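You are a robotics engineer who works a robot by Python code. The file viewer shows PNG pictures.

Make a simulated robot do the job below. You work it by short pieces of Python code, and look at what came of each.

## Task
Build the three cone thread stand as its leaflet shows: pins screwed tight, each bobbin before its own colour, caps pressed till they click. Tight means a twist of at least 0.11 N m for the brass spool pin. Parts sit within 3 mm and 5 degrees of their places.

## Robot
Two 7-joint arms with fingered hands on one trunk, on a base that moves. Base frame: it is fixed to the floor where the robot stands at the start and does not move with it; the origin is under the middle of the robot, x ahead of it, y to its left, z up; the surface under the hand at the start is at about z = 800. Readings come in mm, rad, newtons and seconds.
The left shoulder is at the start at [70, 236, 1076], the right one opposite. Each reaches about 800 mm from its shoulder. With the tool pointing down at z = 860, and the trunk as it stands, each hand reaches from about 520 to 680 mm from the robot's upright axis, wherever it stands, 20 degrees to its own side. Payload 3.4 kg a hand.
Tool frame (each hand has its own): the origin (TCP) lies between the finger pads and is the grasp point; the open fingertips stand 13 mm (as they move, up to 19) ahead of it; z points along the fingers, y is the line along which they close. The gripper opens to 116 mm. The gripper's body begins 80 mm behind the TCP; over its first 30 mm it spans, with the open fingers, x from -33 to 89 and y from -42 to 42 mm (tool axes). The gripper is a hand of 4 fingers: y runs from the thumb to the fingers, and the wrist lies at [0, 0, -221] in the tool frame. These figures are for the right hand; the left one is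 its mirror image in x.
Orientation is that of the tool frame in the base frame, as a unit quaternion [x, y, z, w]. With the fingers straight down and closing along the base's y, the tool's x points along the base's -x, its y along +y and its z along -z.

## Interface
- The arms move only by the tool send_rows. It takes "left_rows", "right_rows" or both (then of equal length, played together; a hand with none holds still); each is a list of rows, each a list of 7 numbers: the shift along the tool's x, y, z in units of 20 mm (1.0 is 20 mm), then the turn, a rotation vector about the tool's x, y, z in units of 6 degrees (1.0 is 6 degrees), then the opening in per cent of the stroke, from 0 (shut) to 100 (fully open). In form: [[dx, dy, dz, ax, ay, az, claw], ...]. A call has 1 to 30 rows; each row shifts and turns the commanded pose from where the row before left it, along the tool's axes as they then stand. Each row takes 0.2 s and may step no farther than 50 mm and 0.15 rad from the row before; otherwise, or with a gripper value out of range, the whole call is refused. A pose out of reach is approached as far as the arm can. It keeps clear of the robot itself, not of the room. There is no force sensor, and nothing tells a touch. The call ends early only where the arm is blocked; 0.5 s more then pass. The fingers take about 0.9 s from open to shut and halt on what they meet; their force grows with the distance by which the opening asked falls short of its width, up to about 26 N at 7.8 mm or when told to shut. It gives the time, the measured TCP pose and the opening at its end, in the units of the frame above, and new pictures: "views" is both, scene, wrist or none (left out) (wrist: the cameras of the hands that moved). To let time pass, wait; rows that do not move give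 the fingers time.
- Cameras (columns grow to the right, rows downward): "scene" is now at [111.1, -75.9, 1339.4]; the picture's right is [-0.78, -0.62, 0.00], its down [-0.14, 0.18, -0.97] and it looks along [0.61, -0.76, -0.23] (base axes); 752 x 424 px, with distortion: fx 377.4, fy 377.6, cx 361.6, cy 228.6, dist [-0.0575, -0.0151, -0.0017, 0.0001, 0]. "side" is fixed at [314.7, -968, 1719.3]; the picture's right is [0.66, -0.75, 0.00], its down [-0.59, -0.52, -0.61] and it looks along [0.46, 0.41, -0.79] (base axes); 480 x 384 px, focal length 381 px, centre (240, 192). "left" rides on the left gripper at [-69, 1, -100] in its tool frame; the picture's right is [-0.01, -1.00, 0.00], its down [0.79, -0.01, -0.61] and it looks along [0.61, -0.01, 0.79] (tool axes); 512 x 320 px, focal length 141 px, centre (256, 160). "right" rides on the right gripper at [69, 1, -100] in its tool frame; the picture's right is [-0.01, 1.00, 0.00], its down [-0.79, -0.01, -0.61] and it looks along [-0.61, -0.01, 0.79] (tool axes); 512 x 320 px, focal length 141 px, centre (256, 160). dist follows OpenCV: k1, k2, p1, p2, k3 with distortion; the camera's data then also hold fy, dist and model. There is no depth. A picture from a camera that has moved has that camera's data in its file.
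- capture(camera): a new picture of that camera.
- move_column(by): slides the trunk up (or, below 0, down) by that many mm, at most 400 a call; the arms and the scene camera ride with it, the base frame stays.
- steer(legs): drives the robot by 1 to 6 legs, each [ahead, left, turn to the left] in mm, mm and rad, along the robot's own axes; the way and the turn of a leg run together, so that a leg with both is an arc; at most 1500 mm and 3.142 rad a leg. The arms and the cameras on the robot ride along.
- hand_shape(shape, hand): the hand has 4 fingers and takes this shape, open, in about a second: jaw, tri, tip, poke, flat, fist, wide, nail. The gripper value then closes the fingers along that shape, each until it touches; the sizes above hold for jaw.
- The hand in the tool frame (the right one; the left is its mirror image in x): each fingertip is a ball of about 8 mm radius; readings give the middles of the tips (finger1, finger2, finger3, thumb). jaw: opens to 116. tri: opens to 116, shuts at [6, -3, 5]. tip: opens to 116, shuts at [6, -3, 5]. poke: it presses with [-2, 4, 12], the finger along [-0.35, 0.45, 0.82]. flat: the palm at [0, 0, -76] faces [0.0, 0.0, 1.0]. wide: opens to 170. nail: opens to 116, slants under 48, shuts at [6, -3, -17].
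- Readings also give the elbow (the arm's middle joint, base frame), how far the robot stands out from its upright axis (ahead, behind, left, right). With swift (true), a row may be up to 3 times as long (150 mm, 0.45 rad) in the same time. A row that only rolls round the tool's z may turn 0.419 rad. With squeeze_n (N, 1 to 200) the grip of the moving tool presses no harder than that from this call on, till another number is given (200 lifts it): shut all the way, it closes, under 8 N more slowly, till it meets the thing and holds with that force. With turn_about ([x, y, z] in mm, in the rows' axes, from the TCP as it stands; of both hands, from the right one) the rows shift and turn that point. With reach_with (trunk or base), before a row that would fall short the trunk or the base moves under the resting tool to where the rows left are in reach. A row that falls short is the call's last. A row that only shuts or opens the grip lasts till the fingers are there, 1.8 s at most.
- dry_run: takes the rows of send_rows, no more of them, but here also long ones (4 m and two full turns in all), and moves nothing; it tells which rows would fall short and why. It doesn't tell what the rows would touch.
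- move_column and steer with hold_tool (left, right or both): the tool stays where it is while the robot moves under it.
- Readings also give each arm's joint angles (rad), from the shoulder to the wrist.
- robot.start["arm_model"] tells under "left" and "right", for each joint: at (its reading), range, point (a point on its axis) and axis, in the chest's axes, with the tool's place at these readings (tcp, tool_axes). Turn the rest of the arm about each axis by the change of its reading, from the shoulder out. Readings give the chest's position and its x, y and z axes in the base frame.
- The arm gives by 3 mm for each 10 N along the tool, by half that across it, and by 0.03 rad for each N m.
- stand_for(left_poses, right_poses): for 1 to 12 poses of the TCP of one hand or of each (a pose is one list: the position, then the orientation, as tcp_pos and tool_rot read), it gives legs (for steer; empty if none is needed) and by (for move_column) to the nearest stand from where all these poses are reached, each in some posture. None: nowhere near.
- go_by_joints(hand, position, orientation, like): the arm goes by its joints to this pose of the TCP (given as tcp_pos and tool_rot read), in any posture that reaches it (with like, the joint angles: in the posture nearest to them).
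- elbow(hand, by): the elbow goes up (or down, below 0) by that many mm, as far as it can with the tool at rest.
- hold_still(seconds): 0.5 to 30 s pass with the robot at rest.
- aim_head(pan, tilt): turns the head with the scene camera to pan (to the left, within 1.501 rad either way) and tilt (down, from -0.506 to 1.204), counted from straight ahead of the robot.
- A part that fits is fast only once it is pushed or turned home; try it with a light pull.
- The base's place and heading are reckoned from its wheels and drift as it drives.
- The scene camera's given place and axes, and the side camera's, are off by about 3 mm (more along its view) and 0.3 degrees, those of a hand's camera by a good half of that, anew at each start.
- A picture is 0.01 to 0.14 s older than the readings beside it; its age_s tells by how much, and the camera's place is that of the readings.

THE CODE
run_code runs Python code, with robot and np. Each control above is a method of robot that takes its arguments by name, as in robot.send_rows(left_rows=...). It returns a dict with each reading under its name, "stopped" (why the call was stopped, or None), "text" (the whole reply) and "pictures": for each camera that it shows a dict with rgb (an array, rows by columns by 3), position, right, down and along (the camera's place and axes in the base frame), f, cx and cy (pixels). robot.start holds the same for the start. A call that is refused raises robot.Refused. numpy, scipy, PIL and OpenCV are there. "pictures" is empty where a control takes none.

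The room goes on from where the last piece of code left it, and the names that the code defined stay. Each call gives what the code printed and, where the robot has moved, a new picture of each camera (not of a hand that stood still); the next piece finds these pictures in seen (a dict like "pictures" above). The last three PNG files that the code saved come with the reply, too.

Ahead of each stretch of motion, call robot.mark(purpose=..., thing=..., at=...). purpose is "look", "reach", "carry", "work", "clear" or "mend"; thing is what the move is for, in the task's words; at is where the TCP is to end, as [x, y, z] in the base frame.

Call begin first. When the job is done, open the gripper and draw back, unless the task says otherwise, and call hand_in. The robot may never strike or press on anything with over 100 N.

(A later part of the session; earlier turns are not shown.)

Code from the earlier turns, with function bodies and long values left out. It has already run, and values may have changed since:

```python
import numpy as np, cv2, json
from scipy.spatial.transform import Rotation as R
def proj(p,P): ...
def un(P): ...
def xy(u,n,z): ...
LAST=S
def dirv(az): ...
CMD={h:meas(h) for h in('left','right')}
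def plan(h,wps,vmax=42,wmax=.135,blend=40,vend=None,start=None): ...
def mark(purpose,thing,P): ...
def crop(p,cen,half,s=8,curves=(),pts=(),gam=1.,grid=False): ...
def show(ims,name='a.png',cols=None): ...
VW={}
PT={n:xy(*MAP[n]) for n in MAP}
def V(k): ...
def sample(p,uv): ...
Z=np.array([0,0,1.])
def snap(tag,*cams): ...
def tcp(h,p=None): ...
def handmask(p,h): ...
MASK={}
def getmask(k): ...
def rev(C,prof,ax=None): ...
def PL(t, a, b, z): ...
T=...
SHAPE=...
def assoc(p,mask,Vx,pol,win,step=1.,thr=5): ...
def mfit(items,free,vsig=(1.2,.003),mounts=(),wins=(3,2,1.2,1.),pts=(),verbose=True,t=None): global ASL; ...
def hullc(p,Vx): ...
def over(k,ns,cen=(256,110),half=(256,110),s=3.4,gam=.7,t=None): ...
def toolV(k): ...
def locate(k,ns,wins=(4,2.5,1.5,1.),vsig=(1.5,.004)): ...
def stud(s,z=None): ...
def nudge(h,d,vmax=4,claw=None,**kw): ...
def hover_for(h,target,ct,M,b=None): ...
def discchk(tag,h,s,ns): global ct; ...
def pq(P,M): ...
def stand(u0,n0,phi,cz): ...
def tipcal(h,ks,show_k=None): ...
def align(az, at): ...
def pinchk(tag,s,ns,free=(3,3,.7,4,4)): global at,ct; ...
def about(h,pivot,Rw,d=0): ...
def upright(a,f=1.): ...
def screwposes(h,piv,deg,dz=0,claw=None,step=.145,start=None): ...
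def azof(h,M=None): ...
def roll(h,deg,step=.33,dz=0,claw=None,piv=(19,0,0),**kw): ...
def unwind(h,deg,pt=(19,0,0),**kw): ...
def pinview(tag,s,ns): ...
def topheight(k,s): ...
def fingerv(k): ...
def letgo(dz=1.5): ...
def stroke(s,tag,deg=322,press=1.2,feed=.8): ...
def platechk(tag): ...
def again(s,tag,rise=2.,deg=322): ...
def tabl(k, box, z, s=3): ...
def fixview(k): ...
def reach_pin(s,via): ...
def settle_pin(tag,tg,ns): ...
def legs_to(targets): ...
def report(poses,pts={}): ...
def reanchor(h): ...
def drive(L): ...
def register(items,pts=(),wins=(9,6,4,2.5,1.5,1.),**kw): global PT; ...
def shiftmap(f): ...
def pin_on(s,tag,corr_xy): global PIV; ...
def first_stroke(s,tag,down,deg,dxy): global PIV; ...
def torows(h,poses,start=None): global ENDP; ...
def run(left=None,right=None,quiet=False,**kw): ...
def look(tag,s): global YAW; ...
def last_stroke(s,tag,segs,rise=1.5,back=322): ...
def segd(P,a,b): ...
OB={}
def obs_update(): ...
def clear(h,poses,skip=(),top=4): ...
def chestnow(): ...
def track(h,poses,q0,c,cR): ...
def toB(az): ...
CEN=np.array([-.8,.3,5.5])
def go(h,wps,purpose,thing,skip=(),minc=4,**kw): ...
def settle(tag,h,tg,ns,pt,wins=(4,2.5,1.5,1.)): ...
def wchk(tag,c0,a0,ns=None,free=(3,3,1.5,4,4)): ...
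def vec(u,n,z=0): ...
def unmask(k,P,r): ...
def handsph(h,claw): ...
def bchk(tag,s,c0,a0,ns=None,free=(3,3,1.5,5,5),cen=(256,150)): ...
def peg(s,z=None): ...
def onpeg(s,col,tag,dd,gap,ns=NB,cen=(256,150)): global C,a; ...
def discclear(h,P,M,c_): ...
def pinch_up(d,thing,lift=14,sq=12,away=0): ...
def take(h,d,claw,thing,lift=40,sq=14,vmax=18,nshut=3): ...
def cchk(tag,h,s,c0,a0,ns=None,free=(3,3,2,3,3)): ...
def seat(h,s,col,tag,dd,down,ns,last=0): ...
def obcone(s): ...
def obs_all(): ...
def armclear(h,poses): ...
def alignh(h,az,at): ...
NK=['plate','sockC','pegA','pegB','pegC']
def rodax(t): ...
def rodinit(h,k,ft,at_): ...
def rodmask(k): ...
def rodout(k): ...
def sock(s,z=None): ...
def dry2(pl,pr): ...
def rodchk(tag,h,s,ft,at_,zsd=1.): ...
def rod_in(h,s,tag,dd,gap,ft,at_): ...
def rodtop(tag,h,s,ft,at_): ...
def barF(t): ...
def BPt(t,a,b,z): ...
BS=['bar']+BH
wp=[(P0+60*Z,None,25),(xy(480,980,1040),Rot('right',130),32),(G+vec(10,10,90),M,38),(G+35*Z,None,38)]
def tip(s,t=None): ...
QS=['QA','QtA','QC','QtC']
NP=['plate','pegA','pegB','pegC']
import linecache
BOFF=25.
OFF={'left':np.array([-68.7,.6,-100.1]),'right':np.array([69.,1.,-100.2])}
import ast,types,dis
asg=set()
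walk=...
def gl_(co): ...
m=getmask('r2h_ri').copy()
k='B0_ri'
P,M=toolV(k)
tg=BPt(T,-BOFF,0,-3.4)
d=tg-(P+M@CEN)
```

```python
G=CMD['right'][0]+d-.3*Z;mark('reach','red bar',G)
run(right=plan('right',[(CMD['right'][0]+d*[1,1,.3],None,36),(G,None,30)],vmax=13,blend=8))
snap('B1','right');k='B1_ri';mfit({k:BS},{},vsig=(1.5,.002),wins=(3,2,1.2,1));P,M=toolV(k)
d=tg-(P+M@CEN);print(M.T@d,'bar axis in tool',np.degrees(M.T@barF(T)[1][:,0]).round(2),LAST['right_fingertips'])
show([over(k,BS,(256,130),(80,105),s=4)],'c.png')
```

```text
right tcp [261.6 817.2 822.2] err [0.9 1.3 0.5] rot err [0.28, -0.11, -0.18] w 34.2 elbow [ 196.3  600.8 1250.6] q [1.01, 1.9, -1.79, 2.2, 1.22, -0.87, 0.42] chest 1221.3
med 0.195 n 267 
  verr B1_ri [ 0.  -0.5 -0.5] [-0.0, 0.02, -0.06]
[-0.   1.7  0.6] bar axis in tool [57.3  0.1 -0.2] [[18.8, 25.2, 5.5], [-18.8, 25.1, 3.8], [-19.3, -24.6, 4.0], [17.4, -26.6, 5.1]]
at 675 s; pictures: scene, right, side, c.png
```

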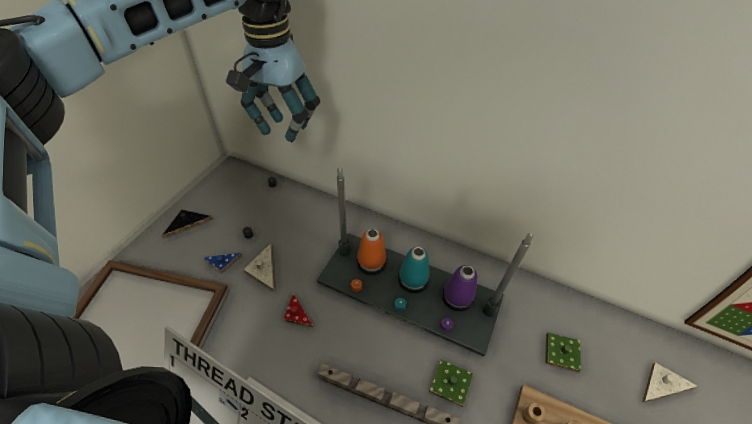

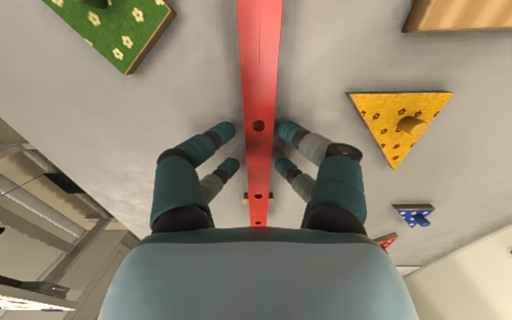

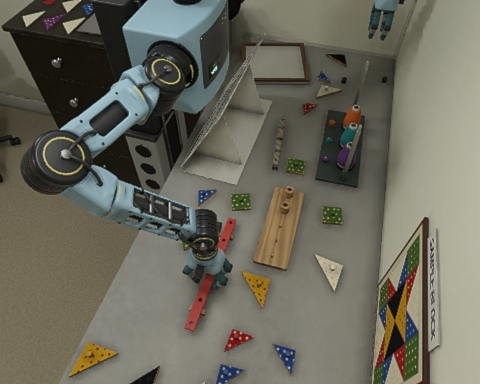

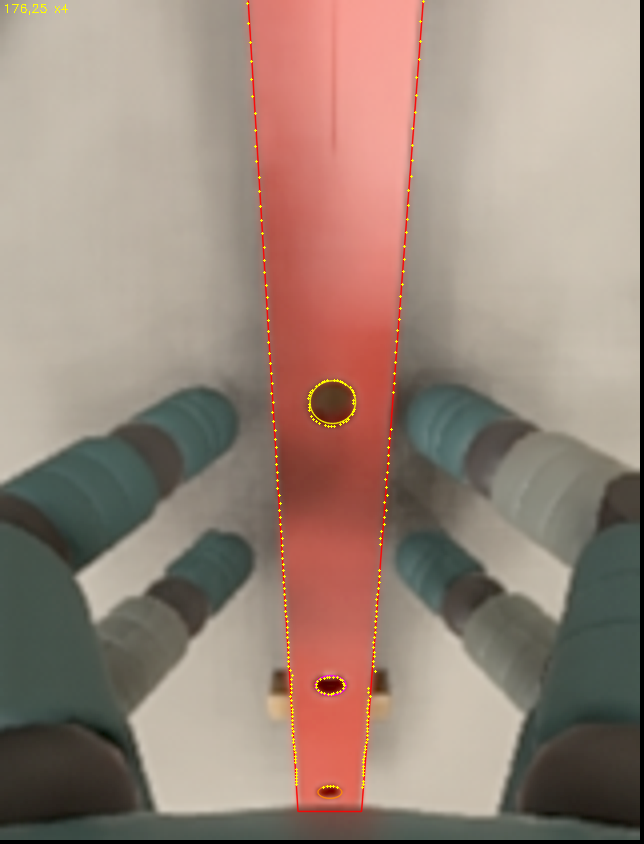

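```python
P0,M0=CMD['right'];P1=P0+M0@np.array([0,1.6,1.3])
run(right=[(P1,M0,26),(P1,M0,26),(P1,M0,0),(P1,M0,0),(P1,M0,0)],squeeze_n=22);print(LAST['right_fingertips'])
mark('carry','red bar',P1+30*Z)
run(right=[(P1+1*Z,M0,0)]+plan('right',[(P1+30*Z,None,0)],vmax=9,start=(P1+1*Z,M0,0)));print(LAST['right_fingertips'])
def barset(c,E):
    q=un(c);ex=E[:,0];T.update(Bu=q[0],Bn=q[1],Bz=q[2],Byaw=np.degrees(np.arctan2(ex@dirv(0),ex@dirv(90))),Bp=np.degrees(np.arcsin(ex[2])),Br=0.)
    E0=barF(T)[1];T['Br']=np.degrees(np.arctan2(E[:,1]@E0[:,2],E[:,1]@E0[:,1]))
def barrel(k):
    P,M=toolV(k);c,E=barF(T);return M.T@(c-P),M.T@E
Pg,Mg=toolV('B1_ri');c_,E_=barF(T);crel=Mg.T@(c_-Pg)-[0,1.6,1.3];Erel=Mg.T@E_
snap('B2','right');k='B2_ri';P,M=toolV(k);barset(P+M@crel,M@Erel)
m=getmask(k).copy();m[176:226,248:270]=0;m[112:150,249:267]=0;MASK[k]=m
mfit({k:BS},dict(Bu=1.5,Bn=1.5,Bz=2,Byaw=1,Bp=1.5,Br=3),vsig=(1e-3,1e-6),wins=(3,2,1.2,1));crel,Erel=barrel(k);print(crel,np.degrees(Erel[:,0][1:]))
show([over(k,BS,(256,130),(80,105),s=4)],'c.png')
```

```text
right tcp [261.  817.8 819.5] err [ 0.4  0.4 -0.7] rot err [0.18, -0.09, -0.25] w 20.3 elbow [ 199.6  603.2 1251.2] q [1.01, 1.88, -1.79, 2.19, 1.22, -0.87, 0.42] chest 1221.3
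[[18.7, 16.3, 3.7], [-19.5, 17.1, 4.4], [-19.3, -15.5, 4.3], [17.8, -16.3, 4.2]]
right tcp [261.3 818.2 849.6] err [ 0.7  0.8 -0.7] rot err [0.29, -0.16, -0.2] w 20.3 elbow [ 202.8  578.9 1260.1] q [1.06, 1.97, -1.75, 2.26, 1.28, -0.95, 0.36] chest 1220.8
[[18.7, 16.3, 3.7], [-19.5, 17.1, 4.4], [-19.3, -15.5, 4.3], [17.8, -16.3, 4.2]]
med 0.109 n 230 Bu=284.45±0.21 Bn=819.27±0.07 Bz=848.50±0.31 Byaw=0.80±0.03 Bp=0.25±0.13 Br=-0.39±2.39
  verr B2_ri [ 0. -0. -0.] [0.0, -0.0, -0.0]
[23.1  0.7  1. ] [-0.1 -0.4]
at 678 s; pictures: scene, right, side, c.png
```

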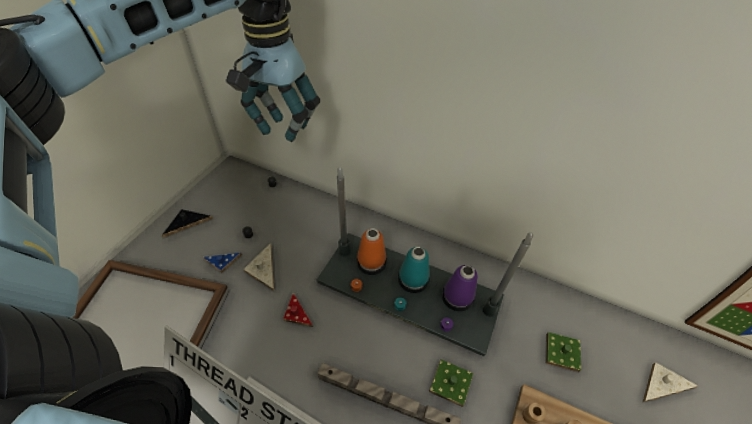

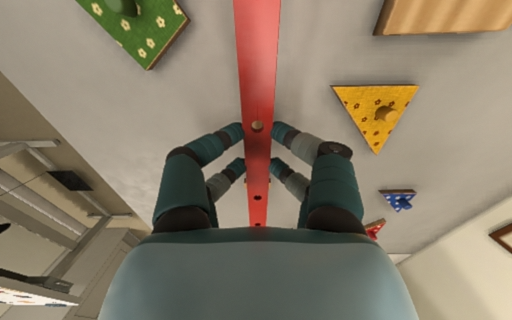

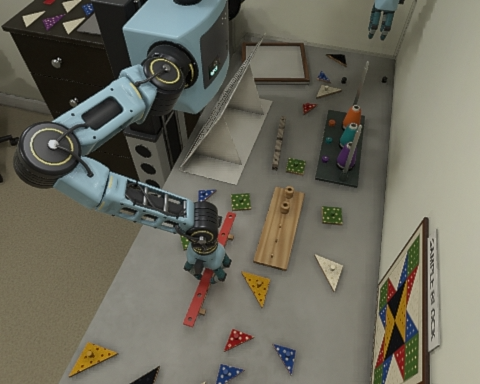

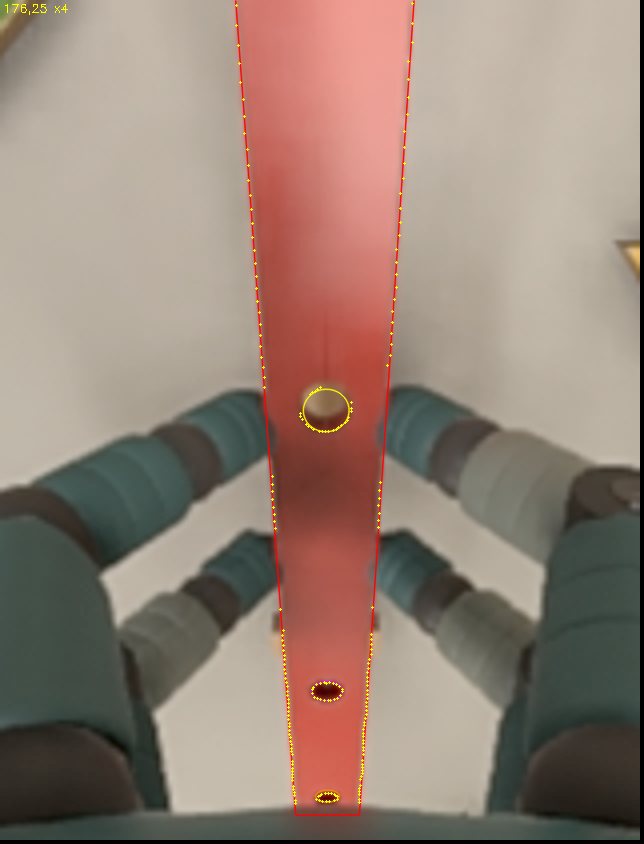

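```python
tA,tC=tip('A'),tip('C');ex=(tC-tA)/np.linalg.norm(tC-tA);ex[2]=0;Ew=np.stack([ex,np.cross(Z,ex)*np.sign(np.cross(Z,ex)@dirv(0)),Z],1)
T['Br']=0.;crel,Erel=barrel('B2_ri')
M=Ew@np.linalg.inv(Erel);M=R.from_matrix(M).as_matrix();cw=(tA+tC)/2+(5.5+T['BT'])*Z;G=cw-M@crel+vec(0,0)
wp=[(xy(300,860,965),None,0),(xy(480,1000,1068),M,0),(G+vec(-30,-10,24),M,0),(G+14*Z,M,0),(G,None,0)]
ps=plan('right',wp,blend=60,vmax=32)
mn=[]
for P_,M_,_ in ps:
    pts_=np.array([P_+M_@(crel+Erel@np.array([a_,0,-3])) for a_ in np.linspace(-161,161,40)]);mn.append(min((segd(pts_,a,b)-r-12).min() for n_,(a,b,r) in OB.items()))
print(np.round(mn))
go('right',wp,'carry','red bar',blend=60,vmax=32)
snap('B3','right','left','scene','side')
show([crop(V('B3_le'),(130,118),(70,45),7,gam=.8),crop(V('B3_sc'),proj(V('B3_sc'),tC).ravel(),(32,32),9,gam=.8),crop(V('B3_sc'),proj(V('B3_sc'),tA).ravel(),(50,32),9,gam=.8),crop(V('B3_ri'),(256,195),(32,32),9,gam=.8)],'c.png',cols=2)
```

```text
[193. 183. 175. 171. 158. 149. 146. 151. 160. 163. 139. 117. 100.  88.  79.  70.  62.  53.  45.  38.  31.  26.  22.  14.   5.  -4.]
26 rows
 clear [('rodA', (31.5, 20, [-19.0, 8.0, 5.0])), ('wall', (74.1, 25, [-19.0, 47.0, -48.0])), ('coneB', (124.6, 25, [19.0, 8.0, 5.0])), ('coneA', (131.6, 25, [-19.0, 8.0, 5.0]))]
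 arm [('leaf', (116, 25, 3)), ('rodA', (181, 25, 12)), ('leaf2', (214, 25, 2))] max ik err 0.0 end q [1.6, -0.31, -1.42, 0.69, 1.48, -1.69, 0.96] elbow [ 576.5  910.2 1233.4]
every row is in reach
right tcp [ 810.3 1100.2 1043.1] err [-1.   1.7 -0.8] rot err [0.24, -0.02, 0.07] w 20.2 elbow [ 573.1  908.9 1236.4] q [1.59, -0.31, -1.4, 0.7, 1.46, -1.7, 0.97] chest 1223.5
at 685 s; pictures: scene, right, side, c.png
```

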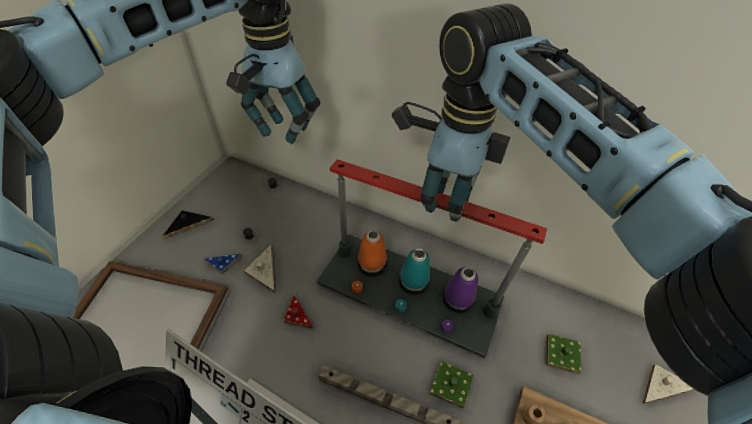

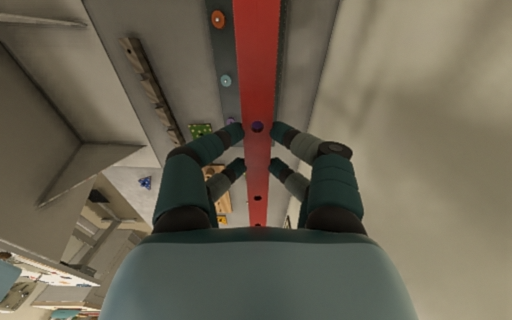

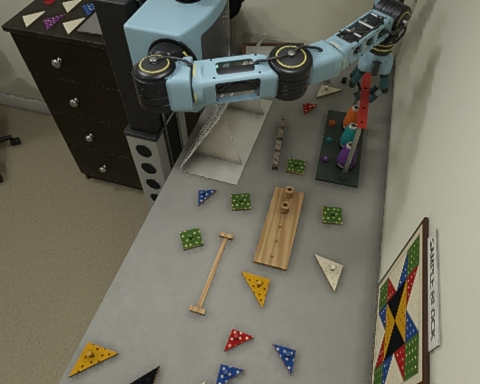

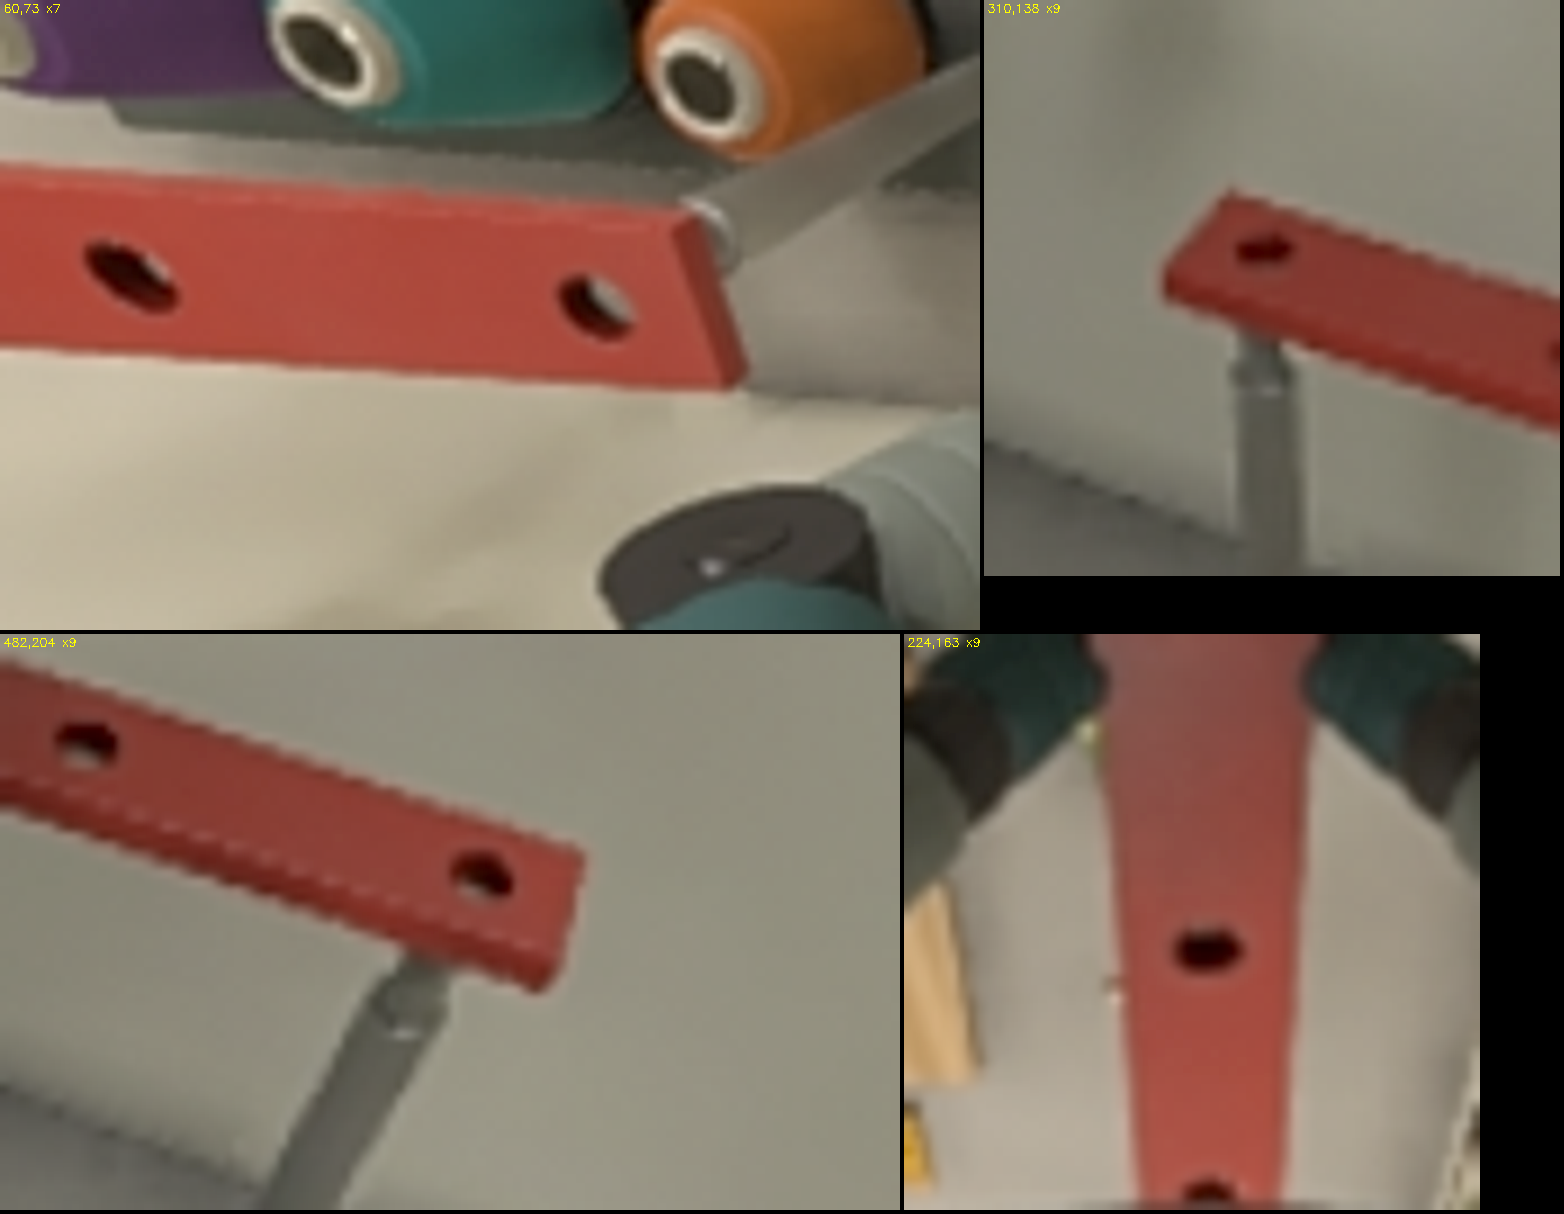

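```python
def redmask(k,base=None):
    im=np.asarray(VW[k][0]['rgb'],float);red=((im[...,0]>1.7*im[...,1])&(im[...,0]>1.7*im[...,2])&(im[...,1]<1.45*im[...,2]+4)).astype(np.uint8);return cv2.dilate(cv2.morphologyEx(red,cv2.MORPH_CLOSE,np.ones((7,7),np.uint8)),np.ones((4,4),np.uint8))
_assoc=assoc;XM={}
def barfit(tag,free=None,held_=True,show_=True):
    kr,kl,ks=tag+'_ri',tag+'_le',tag+'_sc'
    m=getmask(kr).copy()
    if held_: m[176:226,248:270]=0;m[112:150,249:267]=0
    MASK[kr]=m
    if held_: P,M=toolV(kr);barset(P+M@crel,M@Erel)
    # the same pictures once more, with the bar masked, for what stands behind it
    ms=np.zeros((424,752),np.uint8);c_=proj(V(ks),toolV(kr)[0]).ravel()
    if held_: cv2.rectangle(ms,(int(c_[0]-32),int(c_[1]-50)),(int(c_[0]+32),int(c_[1]+22)),1,-1)
    MASK[ks]=ms
    global assoc
    RMK={id(VW[k][0]['rgb']):redmask(k) for k in(kr,kl,ks)}
    def assoc(p,mask,Vx,pol,win,**kw):
        isbar=isinstance(pol,tuple) and pol in((-1,1,.5),(1,-.3,-.3))
        return _assoc(p,mask if isbar else np.maximum(mask,RMK.get(id(p['rgb']),0)),Vx,pol,win,**kw)
    try: mfit({kr:BS+NP,kl:BS+NP+['QC','QtC'],ks:BS+['plate']+QS},free or dict(Bu=2,Bn=2,Bz=2,Byaw=.7,Bp=.7,Br=2,qAu=.3,qAn=.3,qCu=.3,qCn=.3),vsig=(1.5,.003),wins=(3,2,1.2,1,1))
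    finally: assoc=_assoc
    o={}
    for s,sg in(('A',-1),('C',1)):
        o[s]=un(tip(s)-BPt(T,sg*T['Bs'],0,-T['BT']));print(s,'tip - hole(bottom)',o[s])
    if show_: show([over(kl,BS+QS,(130,118),(70,42),7),over(ks,BS+QS,proj(V(ks),tip('C')-8*Z).ravel(),(28,29),10),over(ks,BS+QS,proj(V(ks),tip('A')-8*Z).ravel(),(49,29),10),over(kr,BS,(256,195),(28,32),9)],'c.png',cols=2)
    return o
o=barfit('B3',dict(Bu=2,Bn=2,Bz=2,Byaw=.7,Bp=.7,Br=2,qAu=.3,qAn=.3,qCu=.3,qCn=.3,BT=.5,BL=.4,Bs=.3,BW=.1));print(barrel('B3_ri')[0],crel)
```

```text
med 0.191 n 1295 Bu=833.82±0.19 Bn=1099.88±0.28 Bz=1041.61±0.32 Byaw=-1.40±0.08 Bp=-0.58±0.10 Br=-0.31±0.64 qAu=0.93±0.23 qAn=-0.08±0.28 qCu=0.11±0.24 qCn=-0.55±0.24 BT=7.08±0.18 BL=161.46±0.15 Bs=147.68±0.16 BW=11.70±0.04
  verr B3_ri [ 0.1 -0.3 -0.2] [0.03, -0.09, -0.1]
  verr B3_le [-1.7  0.  -0.4] [-0.05, 0.2, -0.1]
  verr B3_sc [ 0.1  0.7 -0.4] [-0.1, 0.0, -0.06]
A tip - hole(bottom) [ 0.9 -0.9 -5. ]
C tip - hole(bottom) [ 0.5 -1.3 -2. ]
[23.2  0.6  1. ] [23.1  0.7  1. ]
at 685 s; pictures: c.png
```

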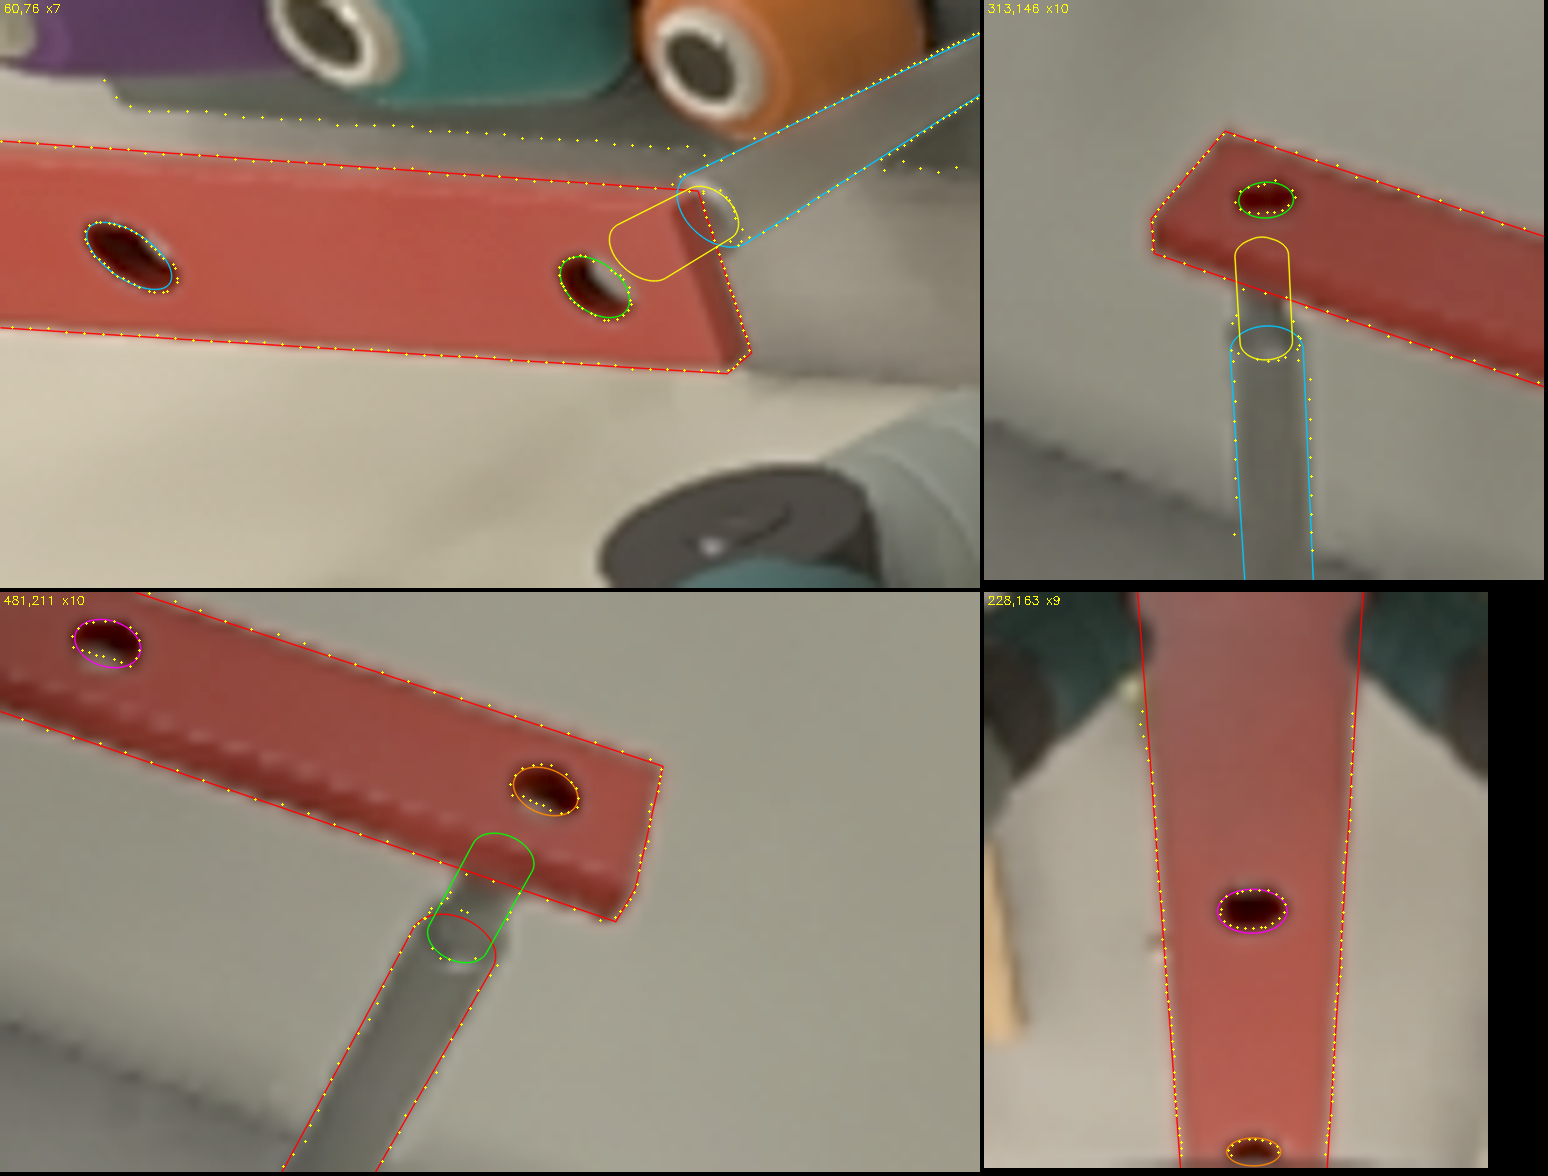

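```python
P0=CMD['right'][0];dd=vec(.7,-1.1);mark('carry','red bar',P0+dd-26*Z);z0=tcp('right')[0][2]-P0[2]
M0=CMD['right'][1];run(right=[(P0+dd,M0,0)]+plan('right',[(P0+dd-10*Z,None,0)],vmax=2.2,start=(P0+dd,M0,0)))
snap('B4','right','left','scene');crel,Erel=barrel('B3_ri')
o=barfit('B4',dict(Bu=2,Bn=2,Bz=2,Byaw=.7,Bp=1.,Br=2,qAu=1.5,qAn=1.5,qCu=1.5,qCn=1.5));print(barrel('B4_ri')[0],crel,'z err change',tcp('right')[0][2]-CMD['right'][0][2]-z0)
```

```text
right tcp [ 811.4 1098.3 1033.4] err [-0.7  0.8 -0.5] rot err [0.17, -0.11, 0.19] w 20.2 elbow [ 572.   909.4 1229.1] q [1.57, -0.3, -1.41, 0.72, 1.44, -1.69, 0.98] chest 1223.5
med 0.196 n 1214 Bu=834.77±0.26 Bn=1097.68±0.30 Bz=1031.70±0.35 Byaw=-1.33±0.08 Bp=-0.58±0.10 Br=0.27±0.61 qAu=0.87±0.42 qAn=-0.13±1.46 qCu=0.14±0.45 qCn=-1.01±0.42
  verr B4_ri [ 0.1 -0.5 -0.3] [0.12, -0.02, -0.02]
  verr B4_le [-1.8  0.  -0.5] [-0.07, 0.2, -0.11]
  verr B4_sc [-0.3  0.6 -0.9] [-0.1, -0.04, -0.09]
A tip - hole(bottom) [-0.1  1.3  4.9]
C tip - hole(bottom) [-0.4  0.2  7.9]
[23.2  0.6  1.1] [23.2  0.6  1. ] z err change 0.30732210160226714
at 687 s; pictures: scene, right, side, c.png
```

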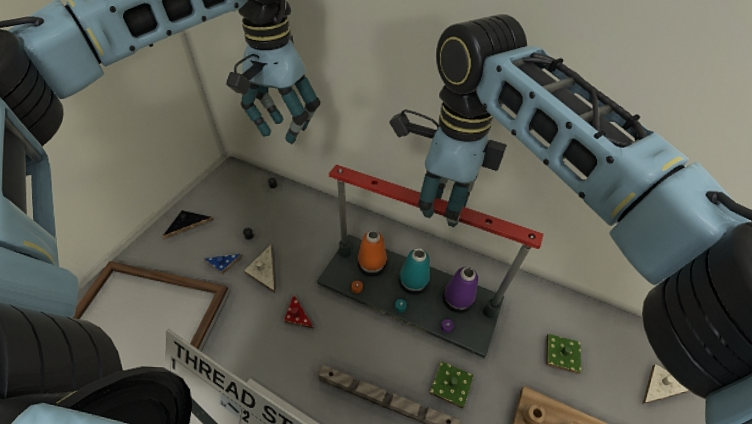

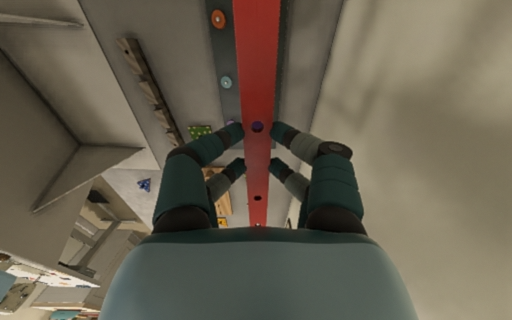

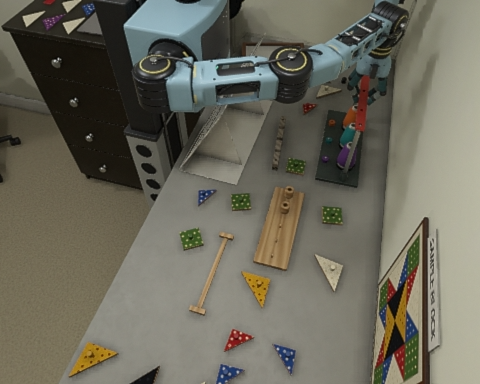

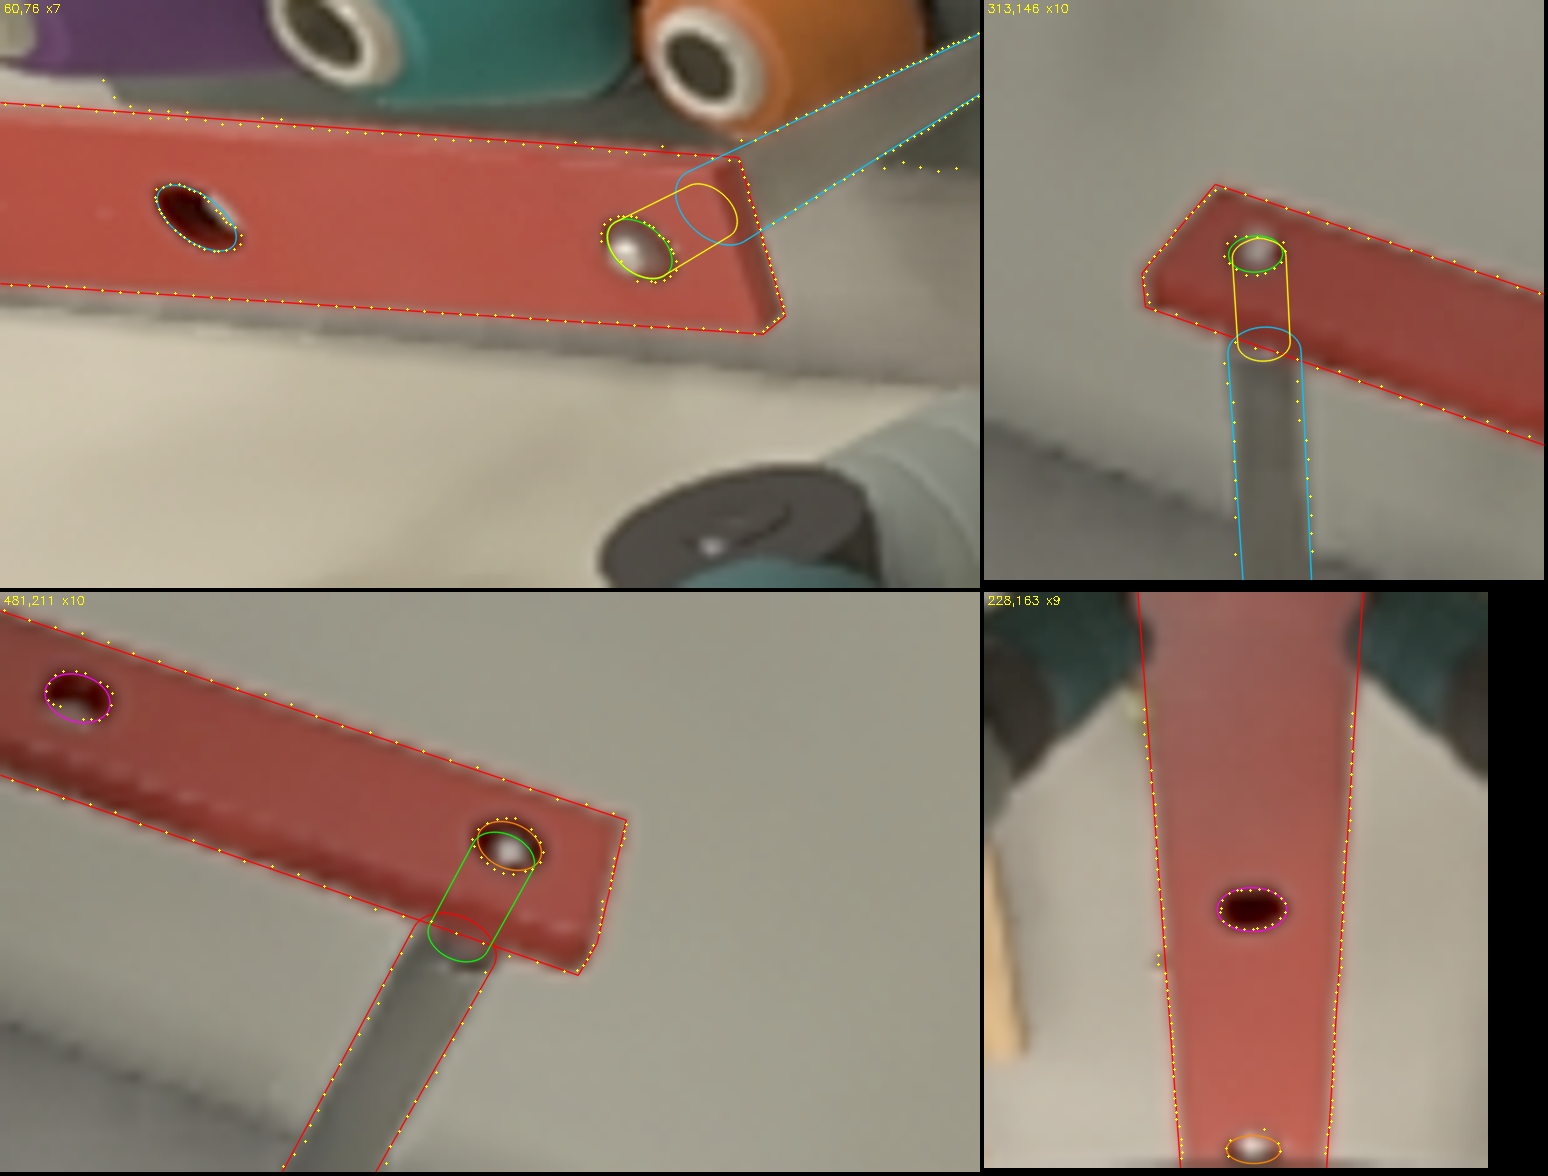

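```python
P0,M0=CMD['right'];c_,E_=barF(T);axr=E_[:,1];Rw=R.from_rotvec(np.cross(E_[:,0],E_[:,0]*[1,1,0])).as_matrix()
P1,M1=about('right',P0+M0@crel,Rw,vec(-.2,.6,-15.6));print(np.degrees((Rw@E_[:,0])[2]))
run(right=plan('right',[(P1,M1,0)],vmax=3.5))
snap('B5','right','left','scene')
o=barfit('B5',dict(Bu=2,Bn=2,Bz=2,Byaw=.7,Bp=1.,Br=2,qAu=1.5,qAn=1.5,qCu=1.5,qCn=1.5));print(barrel('B5_ri')[0],crel,'z err change',tcp('right')[0][2]-CMD['right'][0][2]-z0)
```

```text
-4.0341734036145423e-05
right tcp [ 811.5 1097.6 1021.9] err [-0.3 -0.3  3.8] rot err [0.03, 0.04, 0.13] w 20.4 elbow [ 567.5  911.4 1221.6] q [1.54, -0.28, -1.41, 0.75, 1.43, -1.66, 0.99] chest 1225.0
med 0.197 n 1195 Bu=834.09±0.25 Bn=1097.89±0.28 Bz=1020.76±0.31 Byaw=-1.49±0.07 Bp=0.18±0.09 Br=0.88±0.62 qAu=0.66±0.41 qAn=-1.55±0.75 qCu=0.20±0.48 qCn=-1.46±0.45
  verr B5_ri [-0.8  0.2 -0.7] [-0.04, -0.08, 0.04]
  verr B5_le [-1.5 -0.1 -2.1] [-0.05, 0.24, -0.11]
  verr B5_sc [-0.1  0.9 -0.2] [-0.09, 0.01, -0.02]
A tip - hole(bottom) [ 0.3 -0.7 17.8]
C tip - hole(bottom) [ 0.3 -0.1 16.9]
[23.3  0.4  0.4] [23.2  0.6  1. ] z err change 4.594946031759832
at 689 s; pictures: scene, right, side, c.png
```

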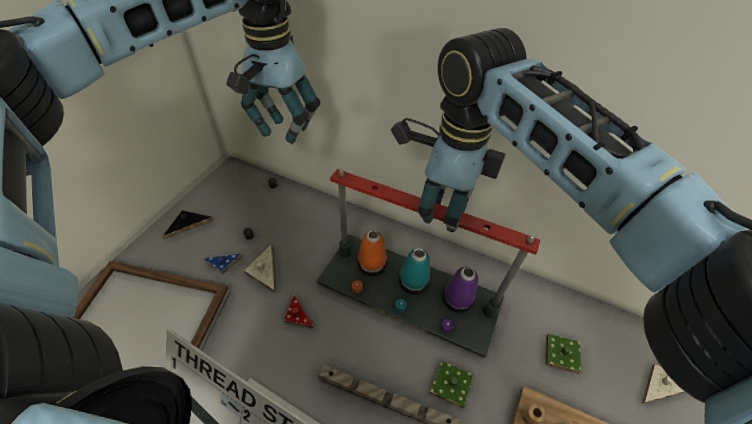

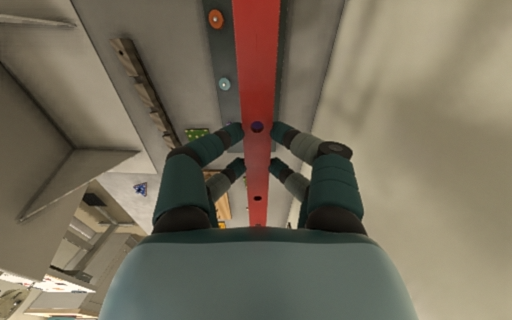

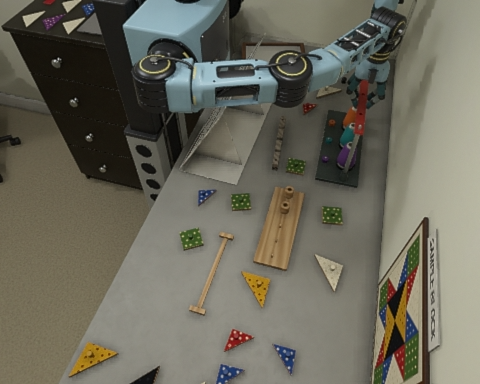

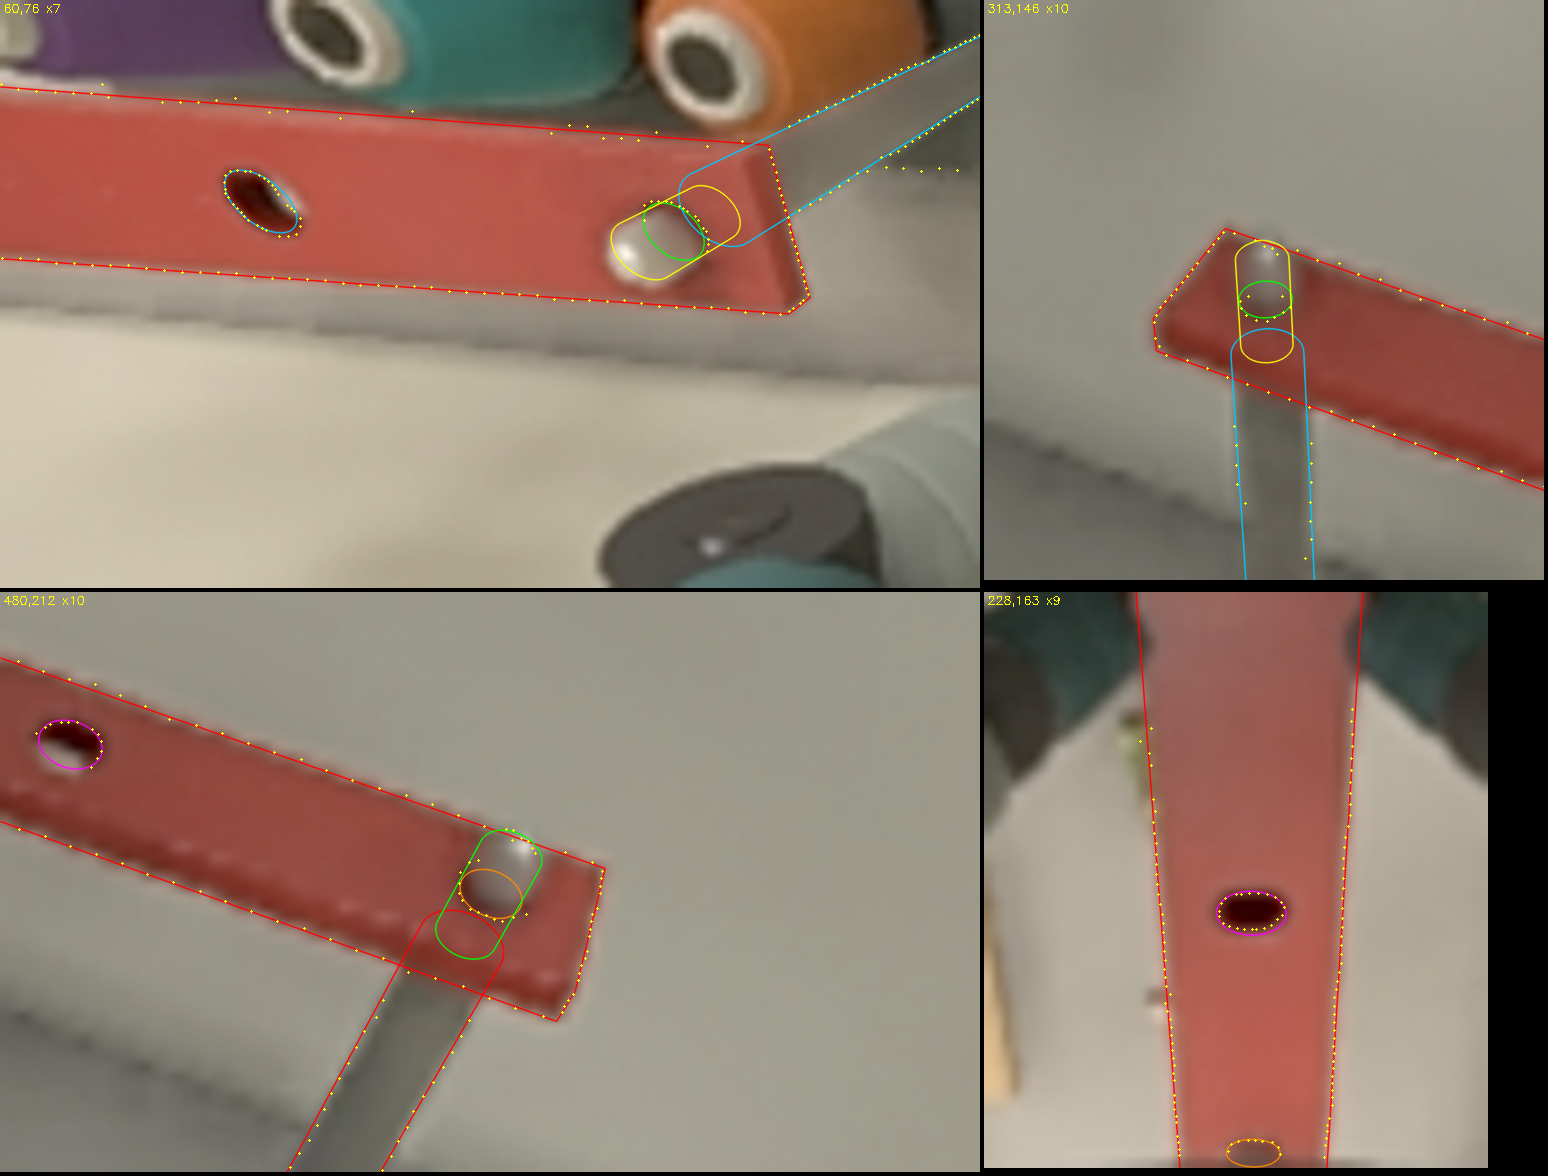

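```python
for s in '12': T[f'k{s}u'],T[f'k{s}n']=un(PT['cap'+s])[:2]
ims=[]
for k,s in[('co1_le','2'),('co2_le','2'),('co0_le','2'),('co3_le','1'),('co3_le','2'),('co7_le','2'),('r1g_le','1'),('B5_le','1')]:
    p=V(k);ims.append(crop(p,proj(p,xy(T[f'k{s}u'],T[f'k{s}n'],810)).ravel(),(22,20),8,gam=.55))
show(ims,'c.png',cols=4);print(T['k1u'],T['k1n'],T['k2u'],T['k2n'])
```

```text
1188.0255939754159 1044.054918384316 1236.5894208468794 1194.9114096033022
at 689 s; pictures: c.png
```

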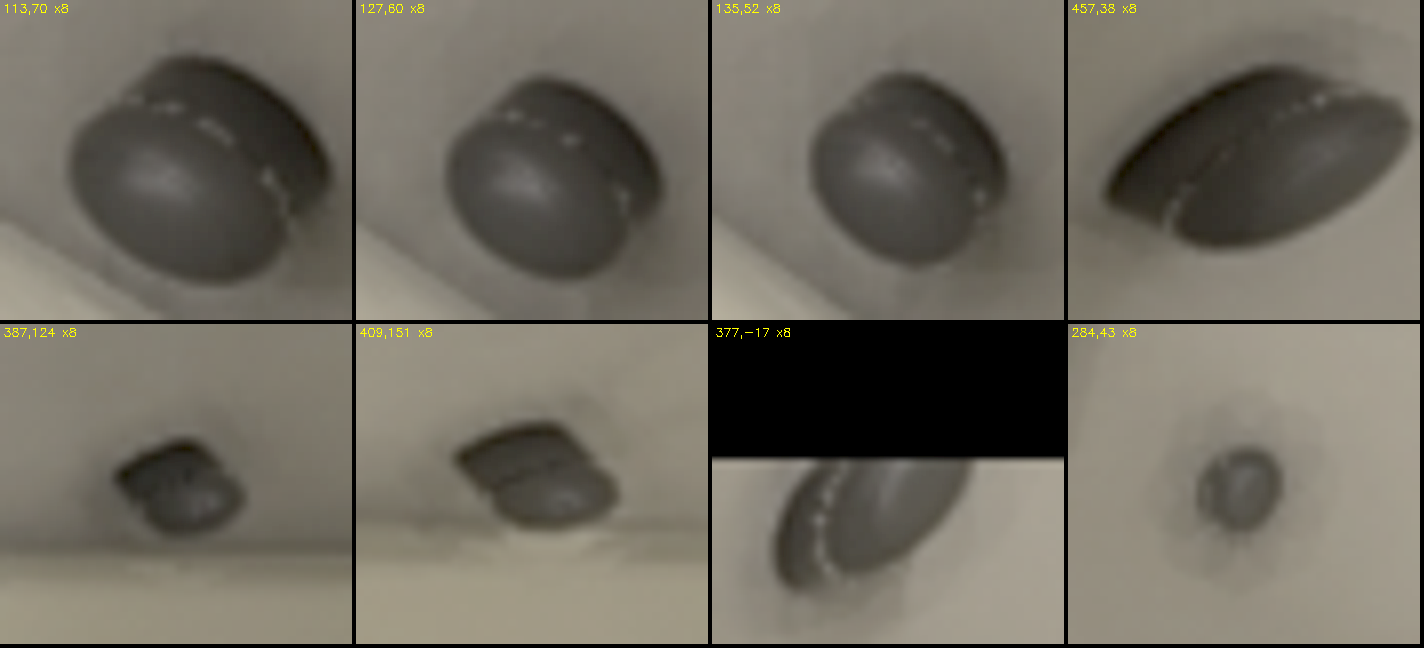

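```python
T.update(aR=10.5,ah=14.,aH=19.)
def capprof(t): return [(t['aR'],0),(t['aR'],t['ah'])]+[(t['aR']*np.cos(w),t['ah']+(t['aH']-t['ah'])*np.sin(w)) for w in np.radians([15,30,45,60,80])]
for s in '12': SHAPE['cap'+s]=(lambda t,s=s:rev(xy(t[f'k{s}u'],t[f'k{s}n'],t['zt']),capprof(t)),1)
it={'co1_le':['co','coh','cot','cap2'],'co0_le':['co','coh','cot','cap2'],'co3_le':NK+['cap1','cap2'],'co7_le':NK+['cap2'],'B5_le':NP+['cap1'],'r1e_le':NP+['cap1','cap2'],'f1_sc':['plate','cap1','cap2']}
mfit(it,dict(k1u=3,k1n=3,k2u=3,k2n=3,aR=2,ah=4,aH=4,cou=1,con=1),vsig=(1.3,.003),wins=(4,3,2,1.2,1))
ims=[]
for k,s in[('co1_le','2'),('co0_le','2'),('co3_le','1'),('co3_le','2'),('co7_le','2'),('B5_le','1'),('r1e_le','1'),('f1_sc','1')]:
    p=V(k);ims.append(over(k,['cap'+s],proj(p,xy(T[f'k{s}u'],T[f'k{s}n'],810)).ravel(),(22,20),8,gam=.55))
show(ims,'c.png',cols=4)
for k,us in [('co1_le',(1190,1230,1270)),('co0_le',(1190,1230,1270)),('co3_le',(1150,1250,1320))]:
    p=V(k);o=[]
    for u_ in us:
        ns_=np.arange(1220,1245,.2);uv=proj(p,np.array([xy(u_,n_,T['zt']) for n_ in ns_]));y=sample(p,uv).mean(1);o.append((u_,float(round(ns_[np.gradient(y).argmax()],1))))
    print(k,o)
```

```text
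med 0.168 n 1686 k1u=1188.43±0.31 k1n=1044.03±0.14 k2u=1237.47±0.38 k2n=1194.66±0.27 aR=9.69±0.05 ah=14.52±0.42 aH=22.16±0.25 cou=1339.83±0.40 con=1135.75±0.35
  verr co1_le [-2.2 -0.5  0.7] [-0.13, 0.21, -0.02]
  verr co0_le [-1.2  0.5  0.4] [-0.03, 0.17, -0.12]
  verr co3_le [-1.4 -0.8 -0.1] [-0.03, 0.07, -0.07]
  verr co7_le [-1.8 -0.7  1.6] [-0.05, -0.01, -0.08]
  verr B5_le [-1.7 -0.7 -0. ] [0.05, 0.1, 0.09]
  verr r1e_le [-1.5 -1.5  1. ] [0.06, -0.05, 0.08]
  verr f1_sc [ 0.1  0.2 -0.9] [-0.16, -0.03, 0.0]
co1_le [(1190, 1231.2), (1230, 1222.0), (1270, 1230.4)]
co0_le [(1190, 1231.0), (1230, 1231.0), (1270, 1231.2)]
co3_le [(1150, 1230.6), (1250, 1232.0), (1320, 1230.8)]
at 689 s; pictures: c.png
```

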